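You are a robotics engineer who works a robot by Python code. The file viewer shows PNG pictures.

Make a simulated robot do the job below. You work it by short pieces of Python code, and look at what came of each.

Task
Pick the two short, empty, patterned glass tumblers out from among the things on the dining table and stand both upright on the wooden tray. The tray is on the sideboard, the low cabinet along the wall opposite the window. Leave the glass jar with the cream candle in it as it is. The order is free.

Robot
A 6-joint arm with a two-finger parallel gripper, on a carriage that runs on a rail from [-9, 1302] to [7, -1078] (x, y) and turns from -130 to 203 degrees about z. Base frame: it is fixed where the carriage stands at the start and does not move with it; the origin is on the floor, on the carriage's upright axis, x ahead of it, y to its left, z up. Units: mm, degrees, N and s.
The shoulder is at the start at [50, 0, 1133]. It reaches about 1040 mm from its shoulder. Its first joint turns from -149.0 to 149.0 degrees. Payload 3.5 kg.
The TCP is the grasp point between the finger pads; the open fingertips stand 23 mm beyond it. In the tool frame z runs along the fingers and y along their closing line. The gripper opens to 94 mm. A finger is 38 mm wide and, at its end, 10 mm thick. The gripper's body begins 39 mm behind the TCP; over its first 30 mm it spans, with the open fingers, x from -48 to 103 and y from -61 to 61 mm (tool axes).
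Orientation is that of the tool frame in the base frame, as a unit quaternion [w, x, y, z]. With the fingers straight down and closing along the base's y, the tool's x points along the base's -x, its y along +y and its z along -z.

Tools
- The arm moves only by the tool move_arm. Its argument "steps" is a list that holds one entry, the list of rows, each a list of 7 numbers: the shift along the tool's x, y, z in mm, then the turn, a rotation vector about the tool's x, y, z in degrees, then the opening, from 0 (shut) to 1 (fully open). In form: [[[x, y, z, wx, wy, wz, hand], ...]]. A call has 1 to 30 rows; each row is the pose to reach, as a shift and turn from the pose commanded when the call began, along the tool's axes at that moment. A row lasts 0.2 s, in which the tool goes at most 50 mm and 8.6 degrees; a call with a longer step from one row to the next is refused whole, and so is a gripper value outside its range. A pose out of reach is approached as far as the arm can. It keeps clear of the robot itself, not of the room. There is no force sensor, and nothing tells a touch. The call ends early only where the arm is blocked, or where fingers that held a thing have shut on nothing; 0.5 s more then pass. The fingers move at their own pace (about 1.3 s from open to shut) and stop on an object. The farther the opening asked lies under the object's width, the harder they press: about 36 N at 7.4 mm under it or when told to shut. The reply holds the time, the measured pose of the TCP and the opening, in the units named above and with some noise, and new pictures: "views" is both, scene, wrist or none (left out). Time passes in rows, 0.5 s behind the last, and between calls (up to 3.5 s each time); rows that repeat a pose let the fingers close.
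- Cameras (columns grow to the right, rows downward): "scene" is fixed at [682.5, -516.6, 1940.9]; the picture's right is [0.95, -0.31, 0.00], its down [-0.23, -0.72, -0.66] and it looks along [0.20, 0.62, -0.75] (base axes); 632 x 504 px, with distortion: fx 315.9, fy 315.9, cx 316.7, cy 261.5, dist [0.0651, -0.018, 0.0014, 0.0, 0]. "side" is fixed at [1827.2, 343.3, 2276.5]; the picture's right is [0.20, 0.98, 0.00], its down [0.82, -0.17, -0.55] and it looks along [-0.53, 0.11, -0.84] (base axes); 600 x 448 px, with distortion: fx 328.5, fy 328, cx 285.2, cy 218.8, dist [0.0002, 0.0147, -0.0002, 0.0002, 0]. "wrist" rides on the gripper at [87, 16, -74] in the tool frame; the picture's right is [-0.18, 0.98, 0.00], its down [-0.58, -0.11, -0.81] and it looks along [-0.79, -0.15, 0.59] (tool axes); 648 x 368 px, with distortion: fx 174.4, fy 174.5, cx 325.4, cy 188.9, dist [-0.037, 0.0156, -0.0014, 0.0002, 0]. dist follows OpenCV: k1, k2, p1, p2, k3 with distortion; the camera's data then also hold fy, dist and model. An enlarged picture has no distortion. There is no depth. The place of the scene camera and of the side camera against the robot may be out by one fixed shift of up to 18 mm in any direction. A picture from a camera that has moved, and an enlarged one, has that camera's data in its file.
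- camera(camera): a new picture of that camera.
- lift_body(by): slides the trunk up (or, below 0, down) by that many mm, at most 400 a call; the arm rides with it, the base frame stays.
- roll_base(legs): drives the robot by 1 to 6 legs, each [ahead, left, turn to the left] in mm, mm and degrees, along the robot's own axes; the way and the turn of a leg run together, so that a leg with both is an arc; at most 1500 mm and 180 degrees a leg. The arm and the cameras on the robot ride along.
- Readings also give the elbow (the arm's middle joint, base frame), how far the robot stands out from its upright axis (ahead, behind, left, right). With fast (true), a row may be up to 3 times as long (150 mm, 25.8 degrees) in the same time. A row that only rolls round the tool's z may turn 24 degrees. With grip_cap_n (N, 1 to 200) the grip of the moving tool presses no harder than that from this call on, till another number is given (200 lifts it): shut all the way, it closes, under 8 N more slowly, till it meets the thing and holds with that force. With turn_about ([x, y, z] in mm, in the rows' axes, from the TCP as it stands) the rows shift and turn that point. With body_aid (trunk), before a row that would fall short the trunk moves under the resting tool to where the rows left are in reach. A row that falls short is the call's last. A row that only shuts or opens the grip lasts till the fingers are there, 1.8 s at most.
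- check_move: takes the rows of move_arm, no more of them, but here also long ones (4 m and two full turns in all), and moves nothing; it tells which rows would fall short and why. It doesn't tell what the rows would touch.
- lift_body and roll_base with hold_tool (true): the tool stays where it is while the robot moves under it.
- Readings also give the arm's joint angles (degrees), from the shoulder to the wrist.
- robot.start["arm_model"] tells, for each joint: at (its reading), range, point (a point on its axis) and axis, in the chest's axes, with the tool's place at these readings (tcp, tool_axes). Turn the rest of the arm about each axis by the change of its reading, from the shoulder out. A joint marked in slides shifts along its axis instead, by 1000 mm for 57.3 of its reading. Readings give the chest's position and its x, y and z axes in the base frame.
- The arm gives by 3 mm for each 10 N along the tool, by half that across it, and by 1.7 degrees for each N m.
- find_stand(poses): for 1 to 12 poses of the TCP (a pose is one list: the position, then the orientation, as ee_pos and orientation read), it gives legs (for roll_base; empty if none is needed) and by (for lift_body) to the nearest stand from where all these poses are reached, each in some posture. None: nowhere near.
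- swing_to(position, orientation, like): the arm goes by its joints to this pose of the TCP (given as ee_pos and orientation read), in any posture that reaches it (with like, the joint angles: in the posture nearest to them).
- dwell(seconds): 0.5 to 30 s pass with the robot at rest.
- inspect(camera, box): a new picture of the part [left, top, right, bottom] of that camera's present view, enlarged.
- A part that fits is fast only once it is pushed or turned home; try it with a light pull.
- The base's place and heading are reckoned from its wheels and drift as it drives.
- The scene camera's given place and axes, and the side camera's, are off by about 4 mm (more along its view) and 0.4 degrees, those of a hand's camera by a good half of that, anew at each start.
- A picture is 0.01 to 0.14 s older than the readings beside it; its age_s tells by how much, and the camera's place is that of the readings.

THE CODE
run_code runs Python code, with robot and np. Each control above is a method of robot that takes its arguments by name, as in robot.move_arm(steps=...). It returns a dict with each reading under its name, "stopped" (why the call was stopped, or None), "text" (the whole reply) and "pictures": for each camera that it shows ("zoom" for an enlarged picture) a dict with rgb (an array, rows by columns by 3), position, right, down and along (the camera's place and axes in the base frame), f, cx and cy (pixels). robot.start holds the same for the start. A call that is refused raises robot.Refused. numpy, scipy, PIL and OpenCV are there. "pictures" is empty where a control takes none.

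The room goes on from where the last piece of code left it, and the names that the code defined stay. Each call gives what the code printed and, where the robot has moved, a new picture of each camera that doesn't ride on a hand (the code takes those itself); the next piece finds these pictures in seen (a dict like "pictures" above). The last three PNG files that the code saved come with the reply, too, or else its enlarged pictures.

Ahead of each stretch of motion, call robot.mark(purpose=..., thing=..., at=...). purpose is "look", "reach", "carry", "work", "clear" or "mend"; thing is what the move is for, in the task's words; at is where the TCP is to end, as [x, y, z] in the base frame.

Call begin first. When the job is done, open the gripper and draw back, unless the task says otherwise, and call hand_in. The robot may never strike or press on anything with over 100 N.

Request:
begin()

```text
The code runs in /workdir/runs/start0.
t: 0.0
ee_pos: [553.9, -141.5, 959.3]
orientation: [-0.001, 0.001, 1.0, 0.0]
width: 94.1
joint angles: [15.7, 0.0, 3.5, 3.5, 0.0, -90.0, -15.7]
elbow: [457.2, -114.1, 1131.9]
trunk travel left (down, up): [-658.0, 312.0]
robot x, y, heading: [-0.0, 2.2, -0.0]
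stands out: [602.0, 219.0, 1513.0, 1289.0]
chest position: [-0.4, 0.3, 1133.1]
chest axes: [[1.0, 0.0, 0.0], [0.0, 1.0, 0.0], [0.0, 0.0, 1.0]]
at 0 s; pictures: scene, side
```

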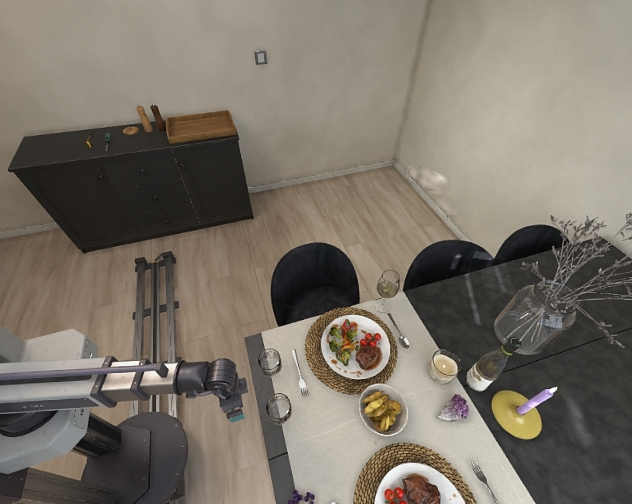

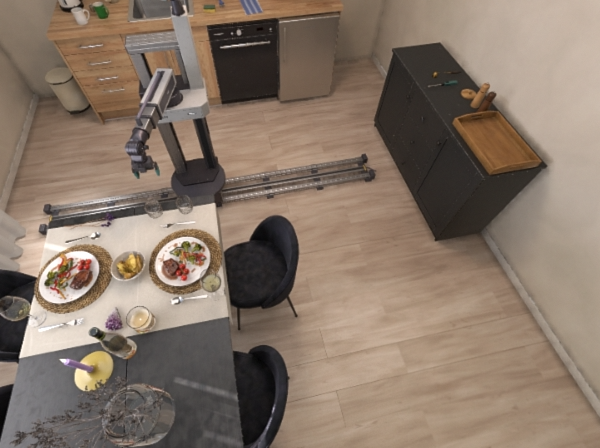

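```python
print(robot.start.keys())
print(robot.start['arm_model'])
print(robot.start['text'])
for k,v in robot.start['pictures'].items():
    print(k,{a:b for a,b in v.items() if a!='rgb'})
z1=robot.inspect(camera='scene',box=[230,330,330,440])
z2=robot.inspect(camera='side',box=[120,175,220,250])
z3=robot.camera(camera='wrist')
from PIL import Image
for n,z in (('a',z1),('b',z2),('c',z3)):
    for k,v in z['pictures'].items():
        print(k,v['rgb'].shape,{a:b for a,b in v.items() if a!='rgb'})
        Image.fromarray(v['rgb']).save(n+'.png')
```

```text
dict_keys(['stopped', 'text', 't', 'ee_pos', 'orientation', 'width', 'joint angles', 'elbow', 'trunk travel left (down, up)', 'robot x, y, heading', 'stands out', 'chest position', 'chest axes', 'pictures', 'arm_model'])
{'at': [15.67, 0.0, 3.53, 3.53, -0.01, -90.0, -15.67], 'range': [[-147.0, 147.0], [0.0, 0.0], [0.0, 14.0], [0.0, 14.0], [-164.0, 164.0], [-115.0, 115.0], [-172.0, 172.0]], 'point': [[50.0, 0.0, -110.0], [50.0, 0.0, 0.0], [378.9, -92.3, 0.0], [457.5, -114.3, 0.0], [457.5, -114.3, 0.0], [553.8, -141.3, 0.0], [553.8, -141.3, -65.0]], 'axis': [[0.0, 0.0, -1.0], [0.0, 0.0, 0.0], [0.9628, -0.2701, 0.0], [0.9628, -0.2701, 0.0], [0.9628, -0.2701, 0.0], [-0.2701, -0.9628, 0.0001], [0.0, -0.0001, -1.0]], 'slides': [False, False, True, True, False, False, False], 'tcp': [553.8, -141.4, -172.0], 'tool_axes': [[-1.0, 0.0, 0.0], [0.0, 1.0, -0.0001], [0.0, -0.0001, -1.0]]}
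t: 0.0
ee_pos: [553.9, -141.5, 959.3]
orientation: [-0.001, 0.001, 1.0, 0.0]
width: 94.1
joint angles: [15.7, 0.0, 3.5, 3.5, 0.0, -90.0, -15.7]
elbow: [457.2, -114.1, 1131.9]
trunk travel left (down, up): [-658.0, 312.0]
robot x, y, heading: [-0.0, 2.2, -0.0]
stands out: [602.0, 219.0, 1513.0, 1289.0]
chest position: [-0.4, 0.3, 1133.1]
chest axes: [[1.0, 0.0, 0.0], [0.0, 1.0, 0.0], [0.0, 0.0, 1.0]]
scene {'position': array([ 682.5, -516.6, 1940.9]), 'right': array([ 0.9511, -0.3089,  0.    ]), 'down': array([-0.2331, -0.7178, -0.656 ]), 'along': array([ 0.2026,  0.6239, -0.7548]), 'f': 315.9, 'cx': 316.7, 'cy': 261.5, 'fy': 315.9, 'dist': array([ 0.0651, -0.018 ,  0.0014,  0.    ,  0.    ]), 'model': 'radial', 'age_s': 0.081}
wrist {'position': array([ 466. , -124.1, 1034.1]), 'right': array([ 1.850e-01,  9.827e-01, -3.000e-04]), 'down': array([ 0.5826, -0.1094,  0.8053]), 'along': array([ 0.7914, -0.1492, -0.5928]), 'f': 174.4, 'cx': 325.4, 'cy': 188.9, 'fy': 174.5, 'dist': array([-0.037 ,  0.0156, -0.0014,  0.0002,  0.    ]), 'model': 'radial', 'age_s': 0.037}
side {'position': array([1827.2,  343.3, 2276.5]), 'right': array([0.202 , 0.9794, 0.    ]), 'down': array([ 0.8209, -0.1693, -0.5455]), 'along': array([-0.5342,  0.1102, -0.8381]), 'f': 328.5, 'cx': 285.2, 'cy': 218.8, 'fy': 328.0, 'dist': array([ 0.0002,  0.0147, -0.0002,  0.0002,  0.    ]), 'model': 'radial', 'age_s': 0.054}
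zoom (504, 632, 3) {'position': array([ 682.5, -516.6, 1940.9]), 'right': array([ 0.9511, -0.3089,  0.    ]), 'down': array([-0.2331, -0.7178, -0.656 ]), 'along': array([ 0.2026,  0.6239, -0.7548]), 'f': 1488.8, 'cx': 487.5, 'cy': -319.9, 'age_s': 0.081}
zoom (447, 600, 3) {'position': array([1827.2,  343.3, 2276.5]), 'right': array([0.202 , 0.9794, 0.    ]), 'down': array([ 0.8209, -0.1693, -0.5455]), 'along': array([-0.5342,  0.1102, -0.8381]), 'f': 1952.8, 'cx': 984.5, 'cy': 260.9, 'age_s': 0.054}
wrist (368, 648, 3) {'position': array([ 466. , -124.1, 1034.1]), 'right': array([ 1.850e-01,  9.827e-01, -3.000e-04]), 'down': array([ 0.5826, -0.1094,  0.8053]), 'along': array([ 0.7914, -0.1492, -0.5928]), 'f': 174.4, 'cx': 325.4, 'cy': 188.9, 'fy': 174.5, 'dist': array([-0.037 ,  0.0156, -0.0014,  0.0002,  0.    ]), 'model': 'radial', 'age_s': 0.037}
at 0 s; pictures: a.png, b.png, c.png
```

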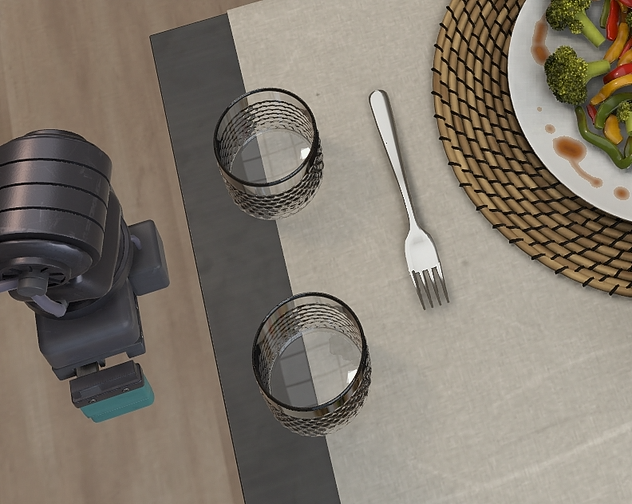

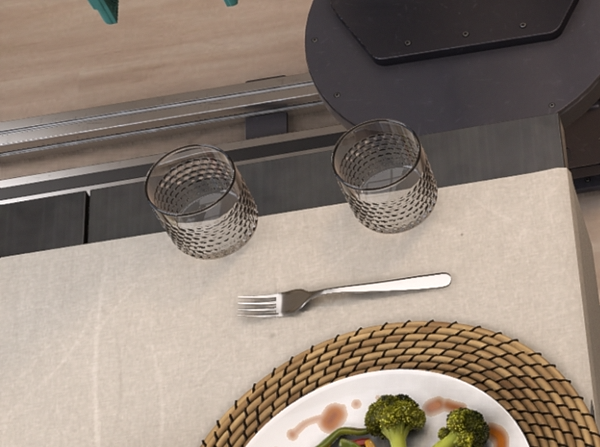

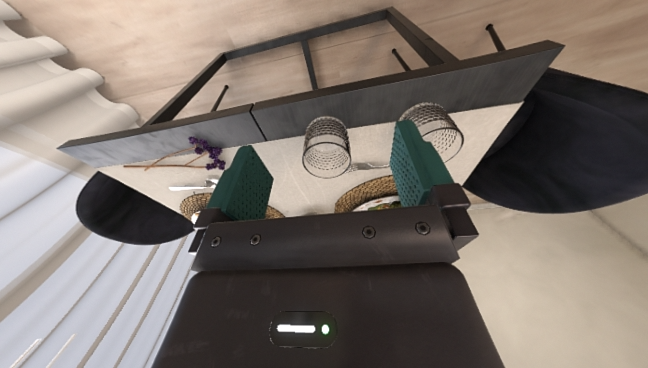

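```python
import cv2, pickle
from scipy.spatial.transform import Rotation as Rot
from scipy.optimize import least_squares
def zoom(cam,box,name=None):
    v=robot.inspect(camera=cam,box=box)['pictures']['zoom']
    if name: Image.fromarray(v['rgb']).save(name+'.png')
    return v
A1=z1['pictures']['zoom'];A2=z2['pictures']['zoom'];W0=z3['pictures']['wrist']
T1=zoom('scene',[140,85,260,165],'t1')
T2=zoom('side',[435,85,565,190],'t2')
W1=zoom('wrist',[285,85,475,195],'w1')
```

```text
at 0 s; pictures: t1.png, t2.png, w1.png
```

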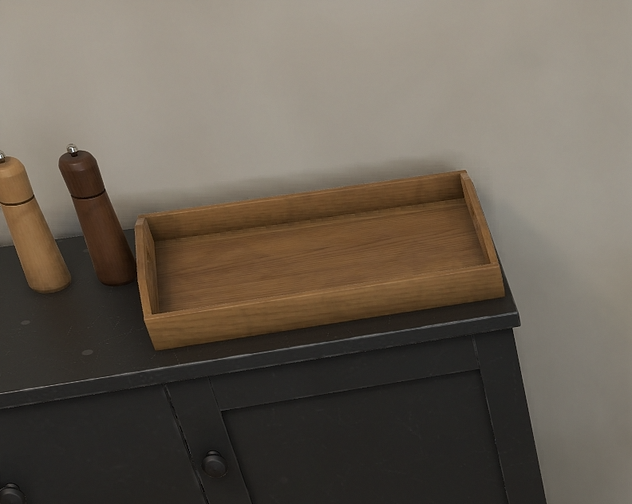

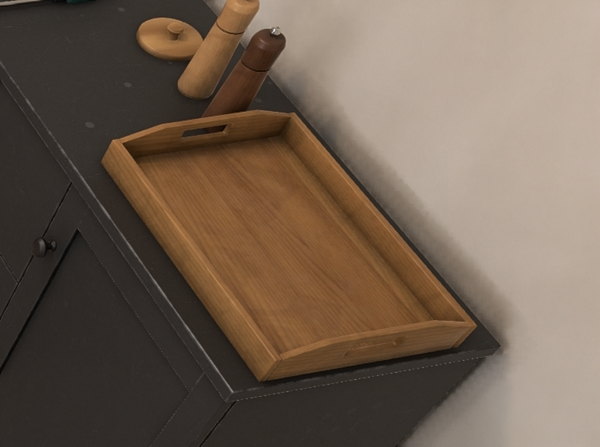

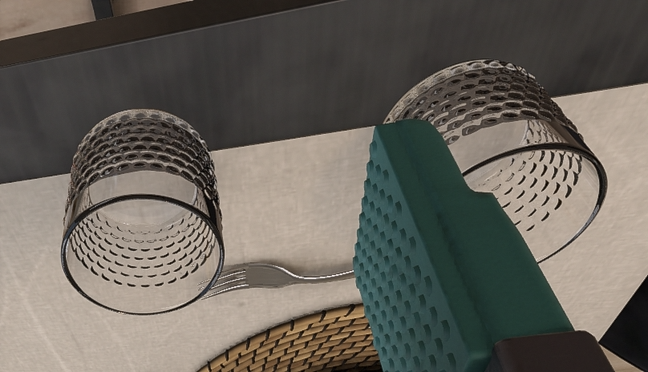

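```python
def ray(c,u,v):
    fy=c.get('fy',c['f'])
    if 'dist' in c:
        K=np.array([[c['f'],0,c['cx']],[0,fy,c['cy']],[0,0,1.]])
        x,y=cv2.undistortPoints(np.array([[[u,v]]],float),K,np.array(c['dist']))[0,0]
    else: x,y=(u-c['cx'])/c['f'],(v-c['cy'])/fy
    d=c['right']*x+c['down']*y+c['along']
    return np.array(c['position'],float),d/np.linalg.norm(d)
def proj(c,P):
    P=np.atleast_2d(P)-c['position']
    z=P@c['along'];x=P@c['right']/z;y=P@c['down']/z
    if 'dist' in c:
        k1,k2,p1,p2,k3=c['dist'];r2=x*x+y*y;s=1+k1*r2+k2*r2**2+k3*r2**3
        x,y=x*s+2*p1*x*y+p2*(r2+2*x*x),y*s+p1*(r2+2*y*y)+2*p2*x*y
    return np.c_[c['cx']+c['f']*x,c['cy']+c.get('fy',c['f'])*y]
def tri(*obs):
    A=np.zeros((3,3));b=np.zeros(3);rs=[]
    for c,u,v in obs:
        o,d=ray(c,u,v);M=np.eye(3)-np.outer(d,d);A+=M;b+=M@o;rs.append((o,M))
    P=np.linalg.solve(A,b)
    return P.round(1),[round(float(np.linalg.norm(M@(P-o))),1) for o,M in rs]
def onz(c,u,v,z):
    o,d=ray(c,u,v);return (o+d*(z-o[2])/d[2]).round(1)
np.set_printoptions(suppress=True,precision=3)
print('rim A',tri((A1,310,351),(A2,190,181),(W1,142,254)))
print('rim B',tri((A1,266.5,137),(A2,376,156)))
print('rim A',tri((A1,310,351),(A2,190,181)))
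print('table corner',tri((A1,150,37),(A2,559,112)),tri((A1,150,37),(A2,559,112),(W0,564,47)))
print('cloth corner',tri((A1,227,12),(A2,567,168)))
print('fork end',tri((A1,377,90),(A2,451,279)))
print('tray FL top',tri((T1,144,319),(T2,113,141)))
print('tray FL bot',tri((T1,155,350),(T2,102,163)))
print('tray FR top',tri((T1,499,265),(T2,277,358)))
print('tray FR bot',tri((T1,504,296),(T2,260,381)))
print('tray BR top',tri((T1,466,171),(T2,476,325)))
print('tray BL top',tri((T1,138,216),(T2,294,112)))
print('tray BL inner floor',tri((T1,155,240),(T2,282,136)))
print('sideboard FR',tri((T1,519,313),(T2,232,393)))
```

```text
rim A (array([ 667.1, -158.8,  822.7]), [1.8, 1.5, 1.7])
rim B (array([671.4,   9.3, 820. ]), [1.2, 1.2])
rim A (array([ 666.4, -157.9,  820.8]), [1.2, 1.2])
table corner (array([592.1, 169.4, 741.5]), [0.2, 0.2]) (array([595.6, 168.5, 747.3]), [3.7, 1.8, 2.9])
cloth corner (array([662. , 171.6, 742.3]), [0.8, 0.8])
fork end (array([770. ,  55.8, 746.2]), [1.5, 1.5])
tray FL top (array([ 357.8, 1782.8,  831.5]), [2.6, 2.6])
tray FL bot (array([ 357. , 1785.2,  787.3]), [2.7, 2.7])
tray FR top (array([ 815.7, 1786.3,  833.8]), [0.3, 0.3])
tray FR bot (array([ 815.3, 1788.4,  787.6]), [2.0, 2.0])
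tray BR top (array([ 813.3, 2095. ,  830. ]), [0.7, 0.7])
tray BL top (array([ 354.2, 2091.9,  830.8]), [1.0, 1.0])
tray BL inner floor (array([ 366.7, 2084.2,  797. ]), [2.2, 2.2])
sideboard FR (array([ 827.3, 1739. ,  786.5]), [1.3, 1.3])
at 0 s; pictures: none, as the robot has not moved
```

```python
from scipy.ndimage import map_coordinates, gaussian_filter
from scipy.optimize import minimize
th=np.linspace(0,2*np.pi,180,endpoint=False)
def circ(x,y,z,r): return np.c_[x+r*np.cos(th),y+r*np.sin(th),np.full_like(th,z)]
def fitrim(c,p0,z,sig=1.0,mask=None):
    g=c['rgb'].astype(float).mean(2)
    out=np.array(p0,float)
    for s in (3,1.5,sig):
        G=gaussian_filter(g,s)-gaussian_filter(g,s*3)
        def f(p):
            uv=proj(c,circ(p[0],p[1],z,p[2]))
            if mask is not None: uv=uv[mask]
            return map_coordinates(G,[uv[:,1],uv[:,0]],order=1,mode='nearest').mean()
        r=minimize(f,out,method='Nelder-Mead',options=dict(initial_simplex=np.vstack([out,out+np.eye(3)*1.0])))
        out=r.x
    return out,r.fun
def overlay(c,curves,name,box=None,sc=2):
    im=cv2.resize(c['rgb'],None,fx=sc,fy=sc,interpolation=cv2.INTER_CUBIC).copy()
    for P in curves:
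        uv=(proj(c,P)+.5)*sc-.5
        for u,v in uv[::3] if len(uv)>50 else uv: cv2.circle(im,(int(round(u)),int(round(v))),1,(255,0,0),-1)
    if box: im=im[box[1]*sc:box[3]*sc,box[0]*sc:box[2]*sc]
    Image.fromarray(im).save(name+'.png')
for z in (816,821,826,831):
    print(z)
    for n,c in (('scene',A1),('side',A2),('wrist',W1)):
        o=tri((c,*{'scene':(310,351),'side':(190,181),'wrist':(142,254)}[n]),(A1,310,351),(A2,190,181))
        q=onz(c,*{'scene':(310,351),'side':(190,181),'wrist':(142,250)}[n],z)
        print(' A',n,fitrim(c,[q[0],q[1],42],z))
    for n,c in (('scene',A1),('side',A2)):
        q=onz(c,*{'scene':(266.5,137),'side':(376,156)}[n],z)
        print(' B',n,fitrim(c,[q[0],q[1],42],z))
```

```text
816
 A scene (array([ 664.766, -154.777,   39.522]), np.float64(-30.713237829803823))
 A side (array([ 661.387, -160.508,   39.564]), np.float64(-11.812286386087475))
 A wrist (array([ 679.751, -162.068,   42.031]), np.float64(-37.21315298368557))
 B scene (array([669.6  ,  13.417,  39.566]), np.float64(-37.14404998588803))
 B side (array([667.043,   7.654,  39.54 ]), np.float64(-10.161047336949071))
821
 A scene (array([ 664.845, -156.385,   39.347]), np.float64(-30.713238089157617))
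 A side (array([ 665.378, -158.783,   39.429]), np.float64(-11.812286054172727))
 A wrist (array([ 674.851, -161.198,   41.067]), np.float64(-37.21315298680371))
 B scene (array([669.657,  11.062,  39.39 ]), np.float64(-37.14404569443833))
 B side (array([671.015,   8.804,  39.405]), np.float64(-10.16104465330681))
826
 A scene (array([ 664.924, -157.993,   39.171]), np.float64(-30.713237696171163))
 A side (array([ 669.369, -157.058,   39.293]), np.float64(-11.812286247677386))
 A wrist (array([ 669.951, -160.327,   40.104]), np.float64(-37.21314877023697))
 B scene (array([669.715,   8.706,  39.214]), np.float64(-37.144046238056795))
 B side (array([674.987,   9.953,  39.269]), np.float64(-10.16104557973205))
831
 A scene (array([ 665.002, -159.602,   38.995]), np.float64(-30.71323690725376))
 A side (array([ 673.36 , -155.333,   39.158]), np.float64(-11.812286241937695))
 A wrist (array([ 665.051, -159.456,   39.14 ]), np.float64(-37.21313686487499))
 B scene (array([669.772,   6.35 ,  39.038]), np.float64(-37.14404686511147))
 B side (array([678.958,  11.102,  39.134]), np.float64(-10.161047518281777))
at 0 s; pictures: none, as the robot has not moved
```

```python
WA=zoom('wrist',[270,105,385,185])
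print(WA['f'])
p,_=fitrim(WA,[666,-159.6,39.3],830);print(p)
overlay(WA,[circ(p[0],p[1],830,40.8),circ(p[0],p[1],800,41),circ(p[0],p[1],775,41),circ(p[0],p[1],750,35)],'o1')
G1=zoom('scene',[190,350,290,430],'g1')
G2=zoom('side',[100,125,200,200],'g2')
```

```text
804.1
[ 666.518 -159.491   39.275]
at 0 s; pictures: o1.png, g1.png, g2.png
```

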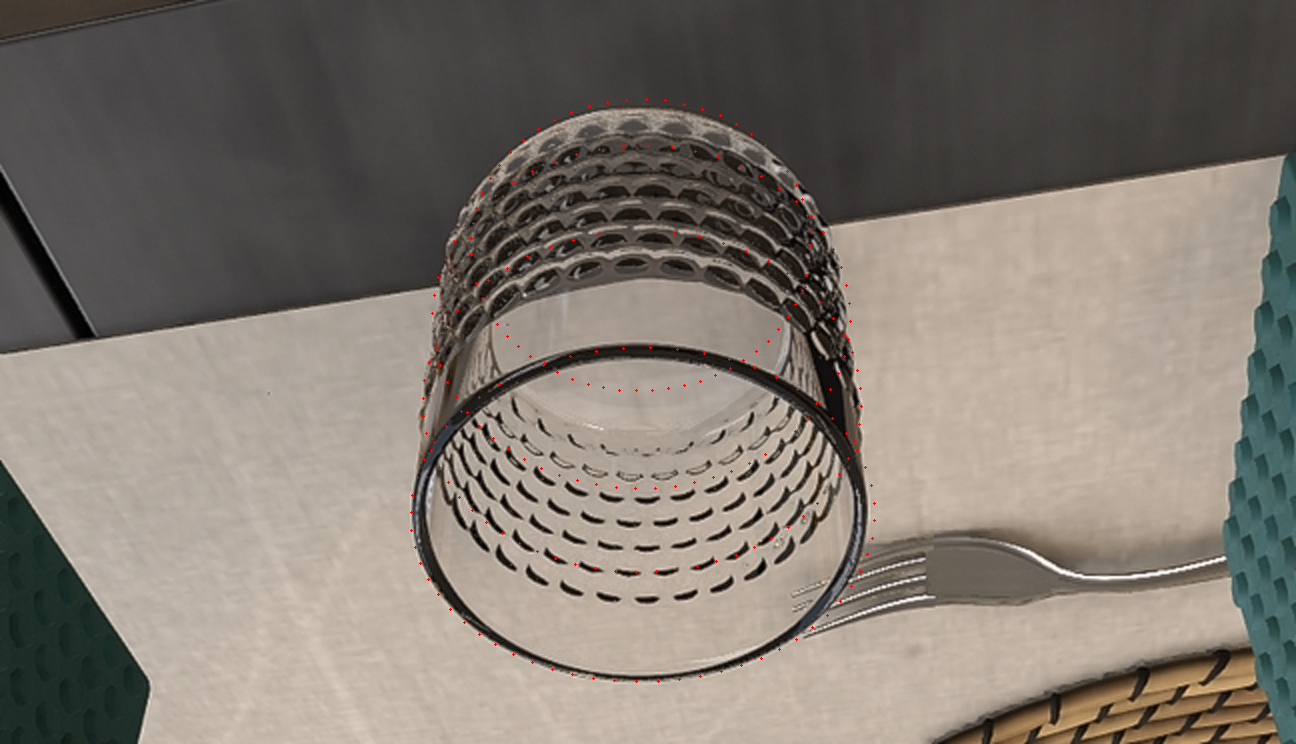

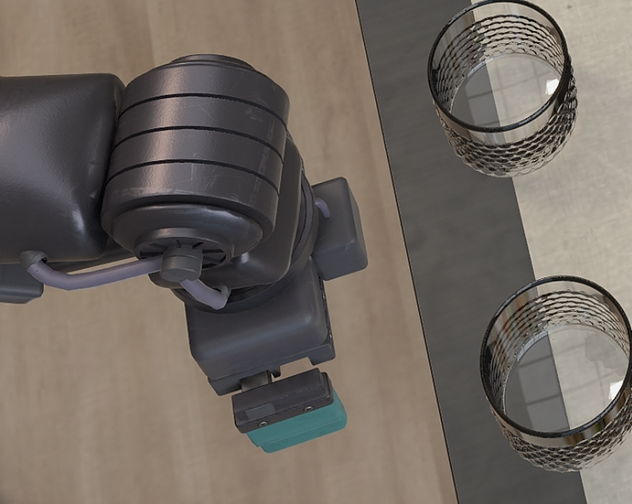

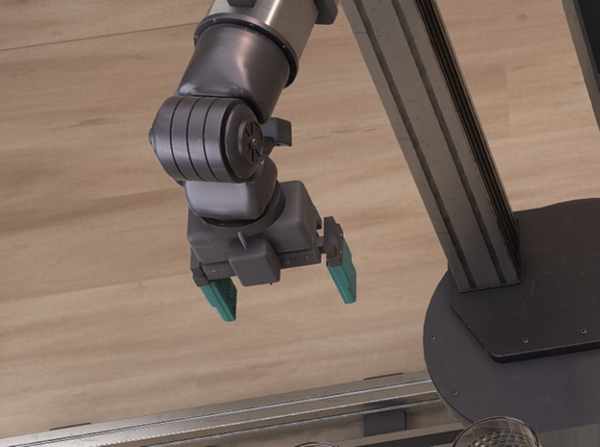

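```python
def Rq(q): return Rot.from_quat([q[1],q[2],q[3],q[0]])
def qR(R):
    x,y,z,w=R.as_quat();return [w,x,y,z]
def tips(r,w=None):
    w=(r['width'] if w is None else w)/2
    P=np.array([[sx*19,sy*(w+t),23] for sy in(-1,1) for sx in(-1,1) for t in (0,10)])
    return Rq(r['orientation']).apply(P)+np.array(r['ee_pos'])
TP=tips(robot.start);print(TP)
print(proj(G1,TP),proj(G2,TP),proj(W0,TP))
overlay(G1,[TP],'o1',box=[180,330,400,490],sc=4)
overlay(G2,[TP],'o2',box=[170,200,390,350],sc=4)
WF=zoom('wrist',[215,100,445,230])
overlay(WF,[TP],'o3')
print(robot.check_move(steps=[[[-112,-18,0,0,0,0,1],[-112,-18,20,0,0,0,1],[-112,-18,50,0,0,0,1],[-112,-18,100,0,0,0,1],[-112,-18,155,0,0,0,1]]])['text'])
```

```text
[[ 572.76  -188.588  936.262]
 [ 572.74  -198.588  936.262]
 [ 534.76  -188.512  936.338]
 [ 534.74  -198.512  936.338]
 [ 572.948  -94.488  936.262]
 [ 572.968  -84.488  936.262]
 [ 534.948  -94.412  936.338]
 [ 534.968  -84.412  936.338]]
[[357.322 409.766]
 [361.016 431.785]
 [275.191 436.746]
 [278.362 459.13 ]
 [324.826 216.04 ]
 [321.596 196.783]
 [247.307 239.916]
 [244.537 220.361]] [[231.111 323.505]
 [219.513 325.247]
 [232.709 291.409]
 [221.246 293.111]
 [339.534 307.214]
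 [350.981 305.494]
 [339.879 275.492]
 [351.195 273.811]] [[275.573 177.973]
 [265.004 179.307]
 [253.672 143.94 ]
 [240.903 146.059]
 [386.845 164.08 ]
 [399.849 162.472]
 [392.537 121.906]
 [409.207 119.372]]
would fall short: row 2, 3, 4, 5 (row 2: the arm can't take that pose from this posture; short by 20.0 mm and 0.0 degrees; no clear posture reaches the last pose from here; with body_aid the robot looks for a place from which the rows are in reach)
at 0 s; pictures: scene, side, o1.png, o2.png, o3.png
```

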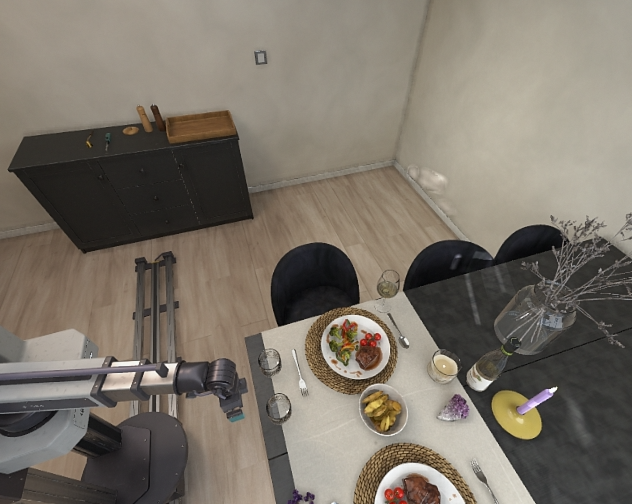

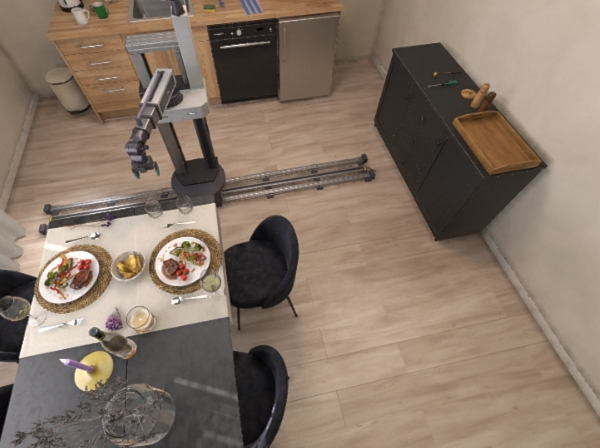

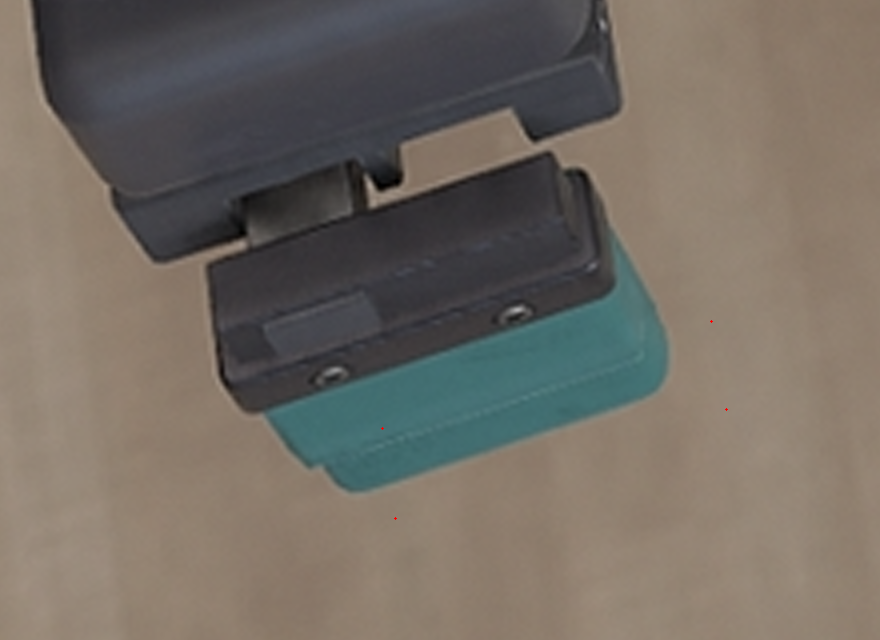

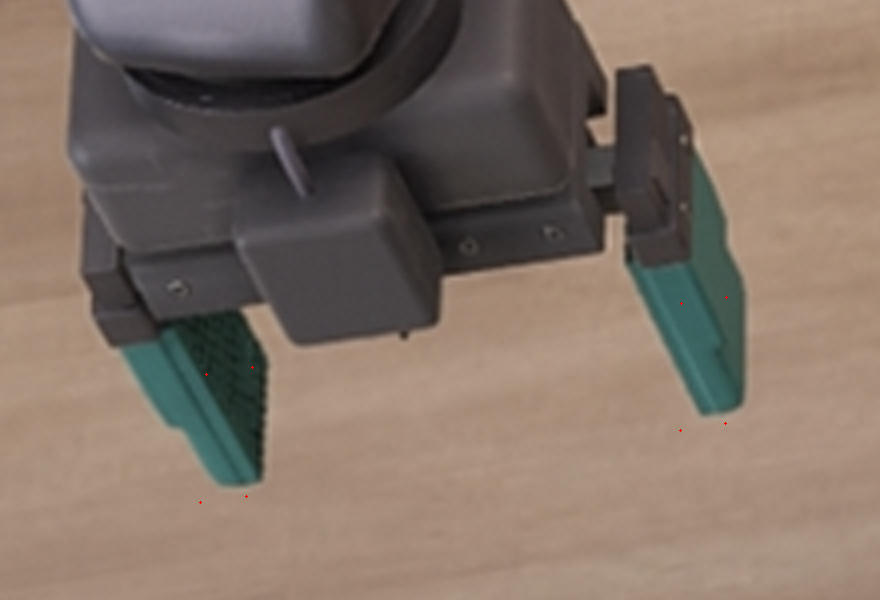

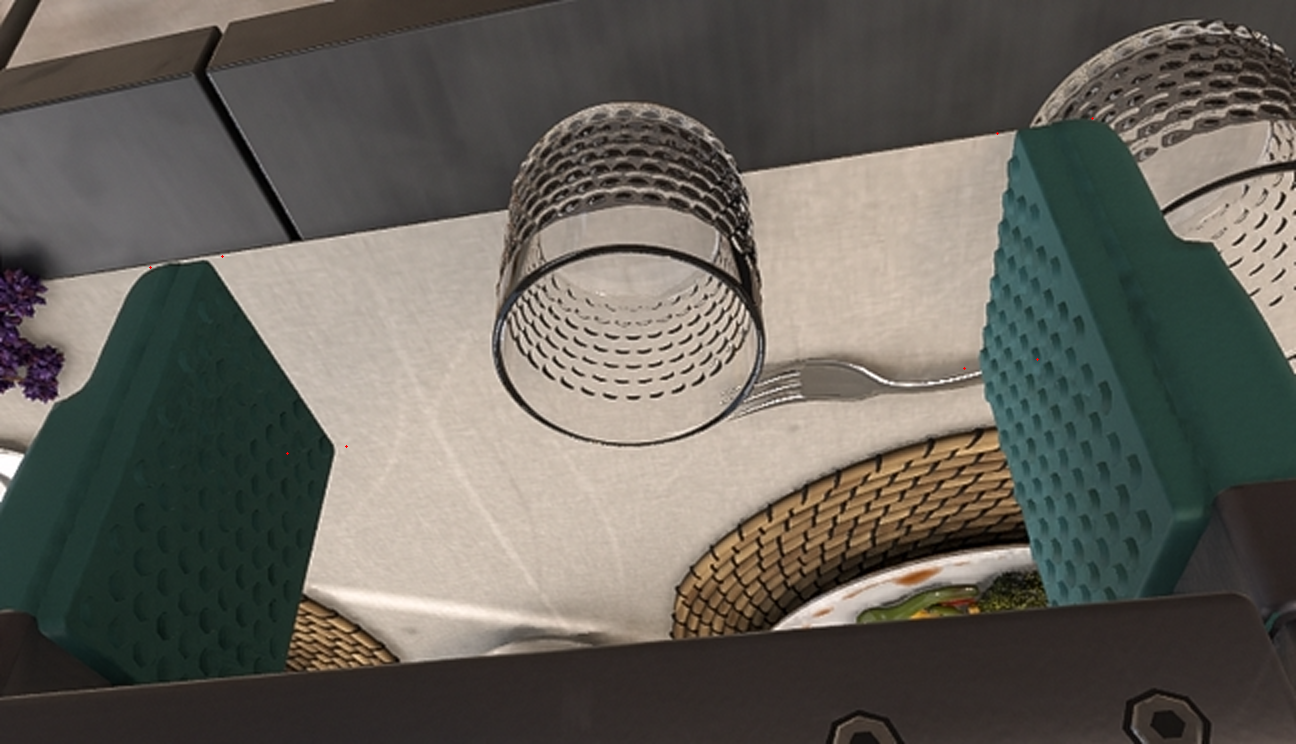

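```python
print('finger tip',tri((G1,348,425),(G2,224,323)),TP[1])
S=seen['scene'];D=seen['side']
print('dark mill top',tri((T1,72,146),(T2,277,30)))
print('dark mill base',onz(T1,117,273,787),'light',onz(T1,50,281,787))
C1=zoom('scene',[255,225,385,335],'c1');C2=zoom('side',[205,200,335,320],'c2')
print(robot.find_stand(poses=[[645,1910,860,0,0,1,0],[515,1910,860,0,0,1,0]]))
ALL=zoom('scene',[340,255,632,504],'c3')
```

```text
finger tip (array([ 568.3, -194.5,  934.9]), [1.4, 1.4]) [ 572.74  -198.588  936.262]
dark mill top (array([ 316. , 2007.1,  965.5]), [2.1, 2.1])
dark mill base [ 309.5 2026.   787. ] light [ 220.7 2030.7  787. ]
{'stopped': None, 'text': 'legs: None\nby: None', 'legs': None, 'by': None, 'pictures': {}}
at 0 s; pictures: scene, side, c1.png, c2.png, c3.png
```

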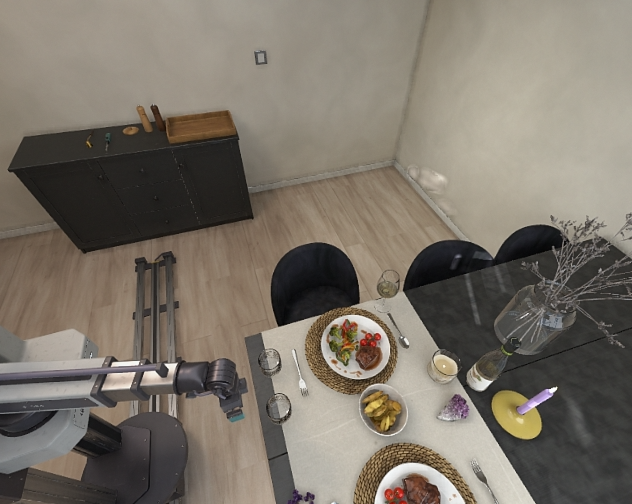

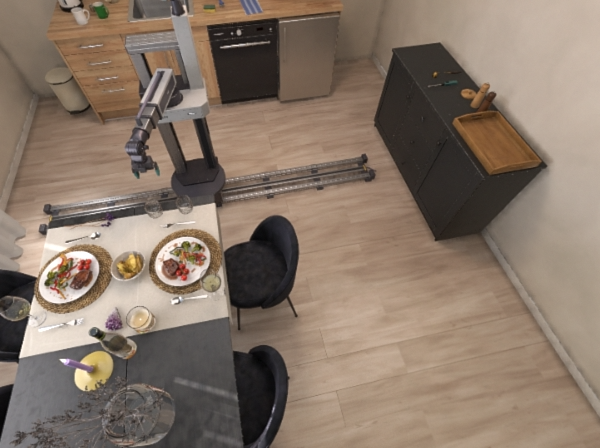

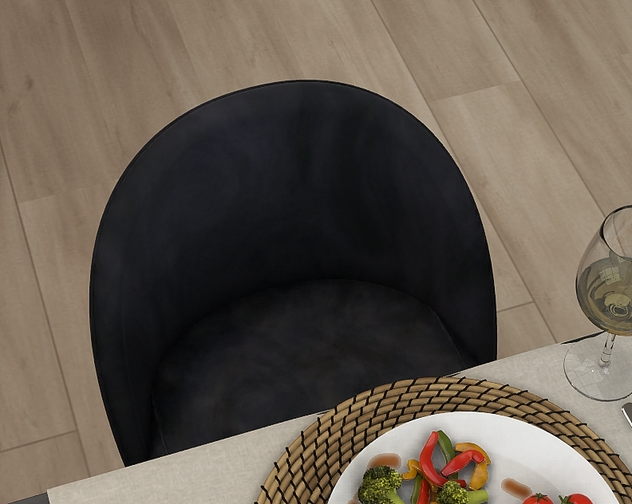

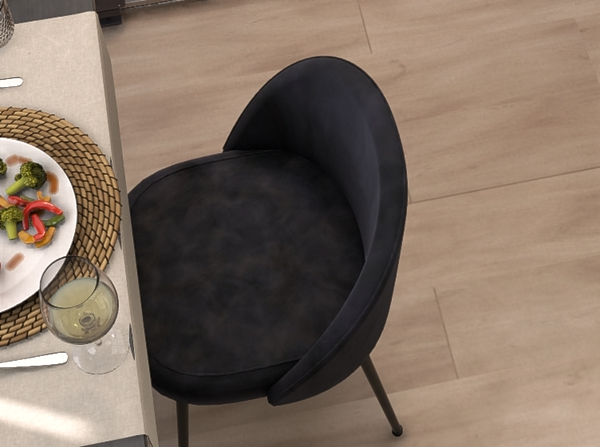

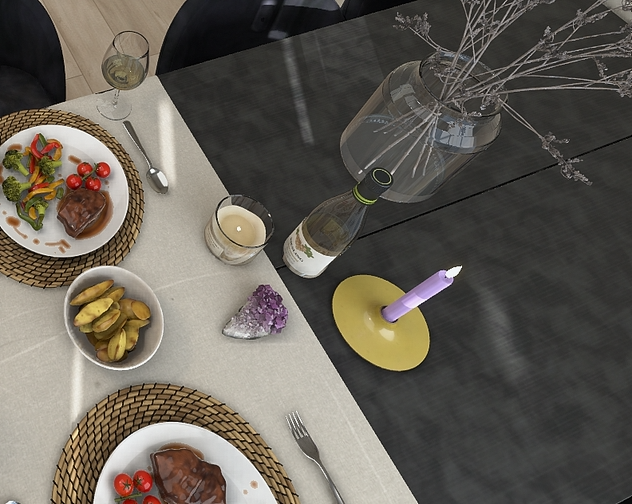

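```python
print('chair top',tri((C1,300,82),(C2,404,215)))
for x,y in [(450,1860),(450,1930),(500,1900),(550,1900),(580,1880),(600,1900),(620,1880),(645,1910)]:
    for z in (860,):
        r=robot.find_stand(poses=[[x,y,z,0,0,1,0]]);print(x,y,z,r['legs'],r['by'])
print(robot.check_move(steps=[[[-d,141,0,0,0,0,1] for d in (250,300,330,360,380,400)]])['text'])
print(robot.find_stand(poses=[[666,-160,805,0,0,1,0]])['text'])
```

```text
chair top (array([1064.9,  584.6,  724.7]), [30.1, 30.1])
450 1860 860 [[-8.1, 1206.5, 0.0]] -100.0
450 1930 860 [[-8.1, 1206.5, 0.0], [0.0, 0.0, 30.0]] -100.0
500 1900 860 [[-8.1, 1206.5, 0.0], [0.0, 0.0, 60.0]] -100.0
550 1900 860 None None
580 1880 860 None None
600 1900 860 None None
620 1880 860 None None
645 1910 860 None None
would fall short: row 5, 6 (row 5: joint 2, 3 at its end (1 is at the shoulder); short by 11.0 mm and 0.0 degrees; no clear posture reaches the last pose from here; with body_aid the robot looks for a place from which the rows are in reach)
legs: None
by: None
at 0 s; pictures: scene, side
```

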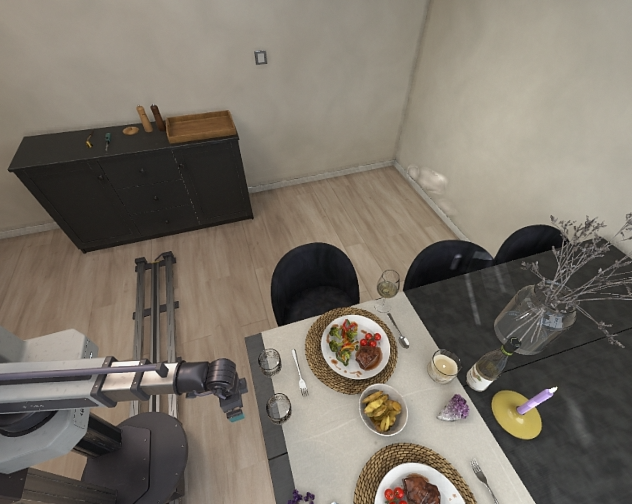

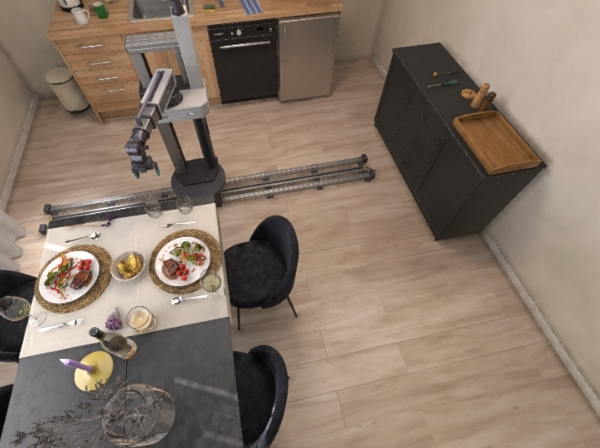

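```python
def prof(L,vmax=44,nmin=3):
    # smooth trapezoid: fractions of the way, one per row
    for n in range(nmin,31):
        k=np.arange(n)+.5
        v=np.minimum(1,np.minimum(k,n-k)/3.0)
        v=v/v.sum()
        if v.max()*L<=vmax: return np.cumsum(v)
    raise ValueError('too long')
def shift(dx,dy,hand,vmax=44,nmin=3,**kw):
    d=np.array([-dx,dy,0.])   # fingers down, closing along base y
    rows=[[*map(float,d*s),0,0,0,hand] for s in prof(np.hypot(dx,dy),vmax,nmin)]
    return robot.move_arm(steps=[rows],**kw)
cur=np.array([553.8,-141.4])
tA=np.array([666.5,-159.7])
robot.mark(purpose='reach',thing='first patterned glass tumbler',at=[666.5,-159.7,803])
r=shift(*(tA-cur),1,vmax=32,views='wrist');print(r['text'])
Wb=r['pictures']['wrist'];Image.fromarray(Wb['rgb']).save('w.png')
def zbox(c,P,m=10):
    uv=proj(c,P);h,w=c['rgb'].shape[:2]
    return [int(max(0,uv[:,0].min()-m)),int(max(0,uv[:,1].min()-m)),int(min(w,uv[:,0].max()+m)),int(min(h,uv[:,1].max()+m))]
WA2=zoom('wrist',zbox(Wb,np.vstack([circ(*tA,830,42),circ(*tA,750,42)])))
WB2=zoom('wrist',zbox(Wb,np.vstack([circ(672,8,830,42),circ(672,8,750,42)])))
for z in (824,827,830,833):
    print(z,fitrim(WA,[666.5+(830-z),-159.6,39.3],z)[0],fitrim(WA2,[*tA,39.3],z)[0],fitrim(WB2,[672,8,39.3],z)[0])
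p=fitrim(WA2,[*tA,39.3],830)[0];overlay(WA2,[circ(p[0],p[1],830,p[2]),circ(p[0],p[1],750,35)],'o1')
p=fitrim(WB2,[672,8,39.3],830)[0];overlay(WB2,[circ(p[0],p[1],830,p[2]),circ(p[0],p[1],750,35)],'o2')
```

```text
t: 1.6
ee_pos: [666.1, -158.7, 961.5]
orientation: [-0.001, 0.001, 1.0, 0.0]
width: 94.1
joint angles: [14.5, 0.0, 6.8, 6.8, 0.0, -90.1, -14.4]
elbow: [571.0, -131.4, 1132.1]
joints allow a turn about the tool's z of: [180.0, -150.0]
trunk travel left (down, up): [-658.0, 312.0]
robot x, y, heading: [-0.0, 2.2, -0.0]
stands out: [715.0, 219.0, 1513.0, 1289.0]
chest position: [-0.3, 0.3, 1133.1]
chest axes: [[1.0, 0.0, -0.0001], [0.0, 1.0, 0.0], [0.0001, 0.0, 1.0]]
824 [ 672.413 -160.531   40.43 ] [ 672.337 -160.569   40.489] [671.533  11.236  37.037]
827 [ 669.465 -160.011   39.853] [ 671.036 -160.306   39.914] [676.23    9.891  40.177]
830 [ 666.518 -159.491   39.275] [ 669.735 -160.042   39.34 ] [674.854   7.705  39.599]
833 [ 663.571 -158.971   38.698] [ 668.434 -159.779   38.766] [673.478   5.52   39.021]
at 2 s; pictures: scene, side, w.png, o1.png, o2.png
```

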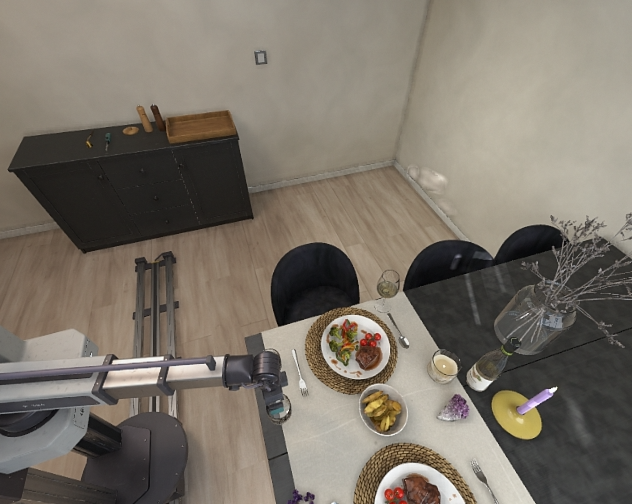

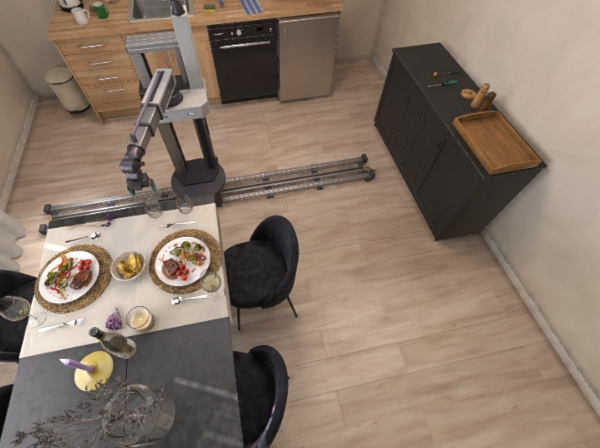

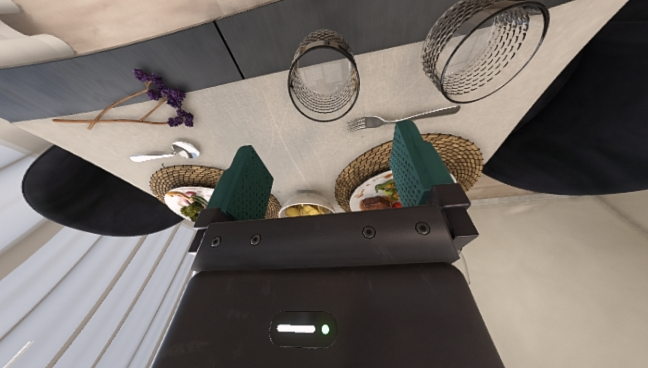

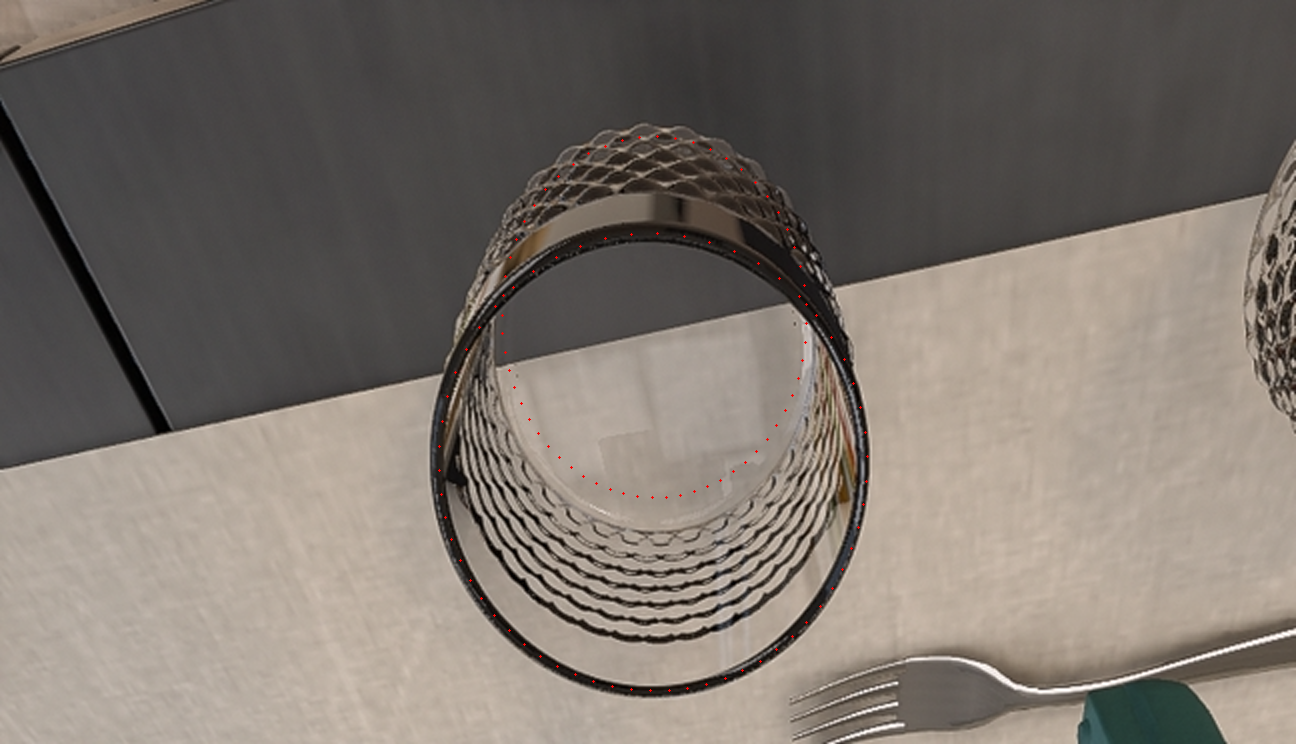

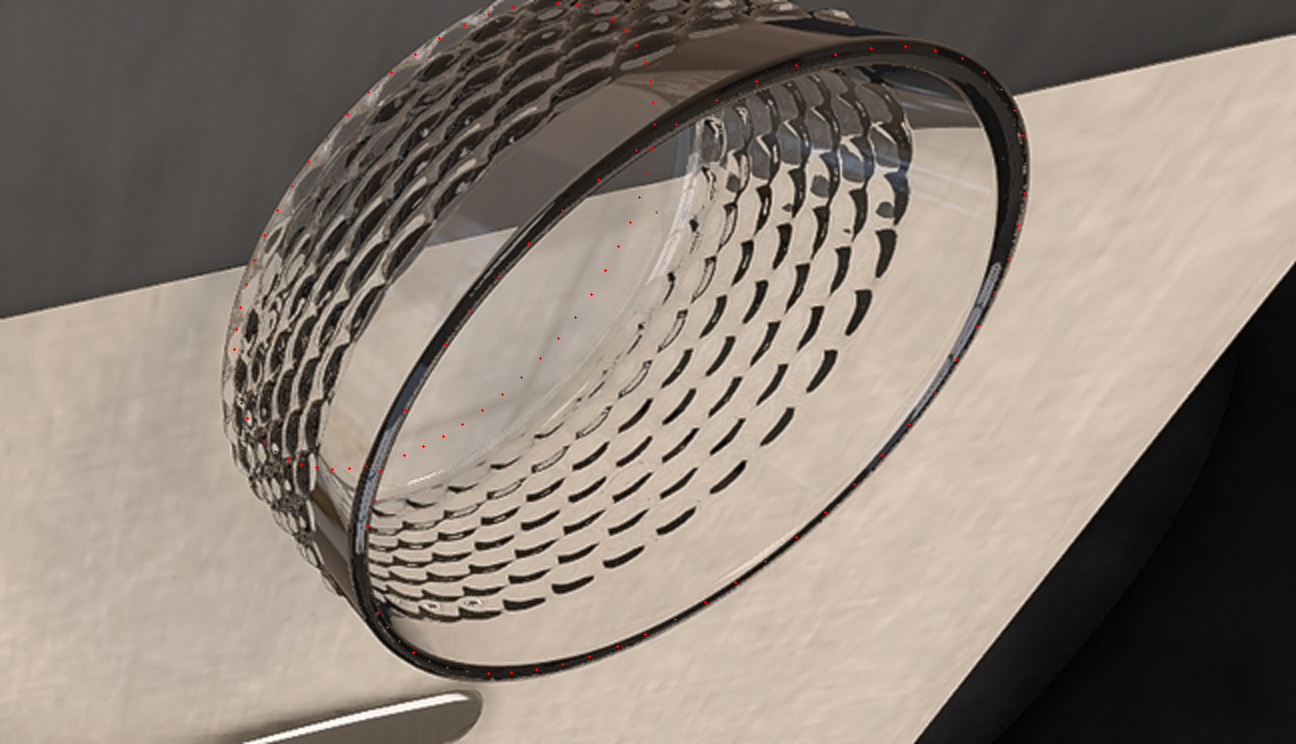

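```python
WFK2=zoom('wrist',[335,90,475,145],'fk2')
r=robot.lift_body(by=-159);print(r['text'])
Wc=robot.camera(camera='wrist')['pictures']['wrist'];Image.fromarray(cv2.resize(Wc['rgb'],None,fx=2,fy=2,interpolation=cv2.INTER_CUBIC)).save('w.png')
E1=zoom('side',[120,165,220,240],'e1')
```

```text
t: 3.8
ee_pos: [667.1, -158.0, 802.6]
orientation: [-0.001, 0.001, 1.0, 0.0]
width: 94.1
joint angles: [14.5, 0.0, 6.8, 6.8, 0.0, -90.0, -14.5]
elbow: [568.3, -131.5, 972.7]
trunk travel left (down, up): [-499.0, 471.0]
robot x, y, heading: [-0.0, 2.2, -0.0]
stands out: [715.0, 219.0, 1513.0, 1289.0]
chest position: [-0.5, -0.9, 974.3]
chest axes: [[1.0, 0.0, 0.0], [0.0, 1.0, 0.0], [0.0, 0.0, 1.0]]
at 4 s; pictures: scene, side, fk2.png, w.png, e1.png
```

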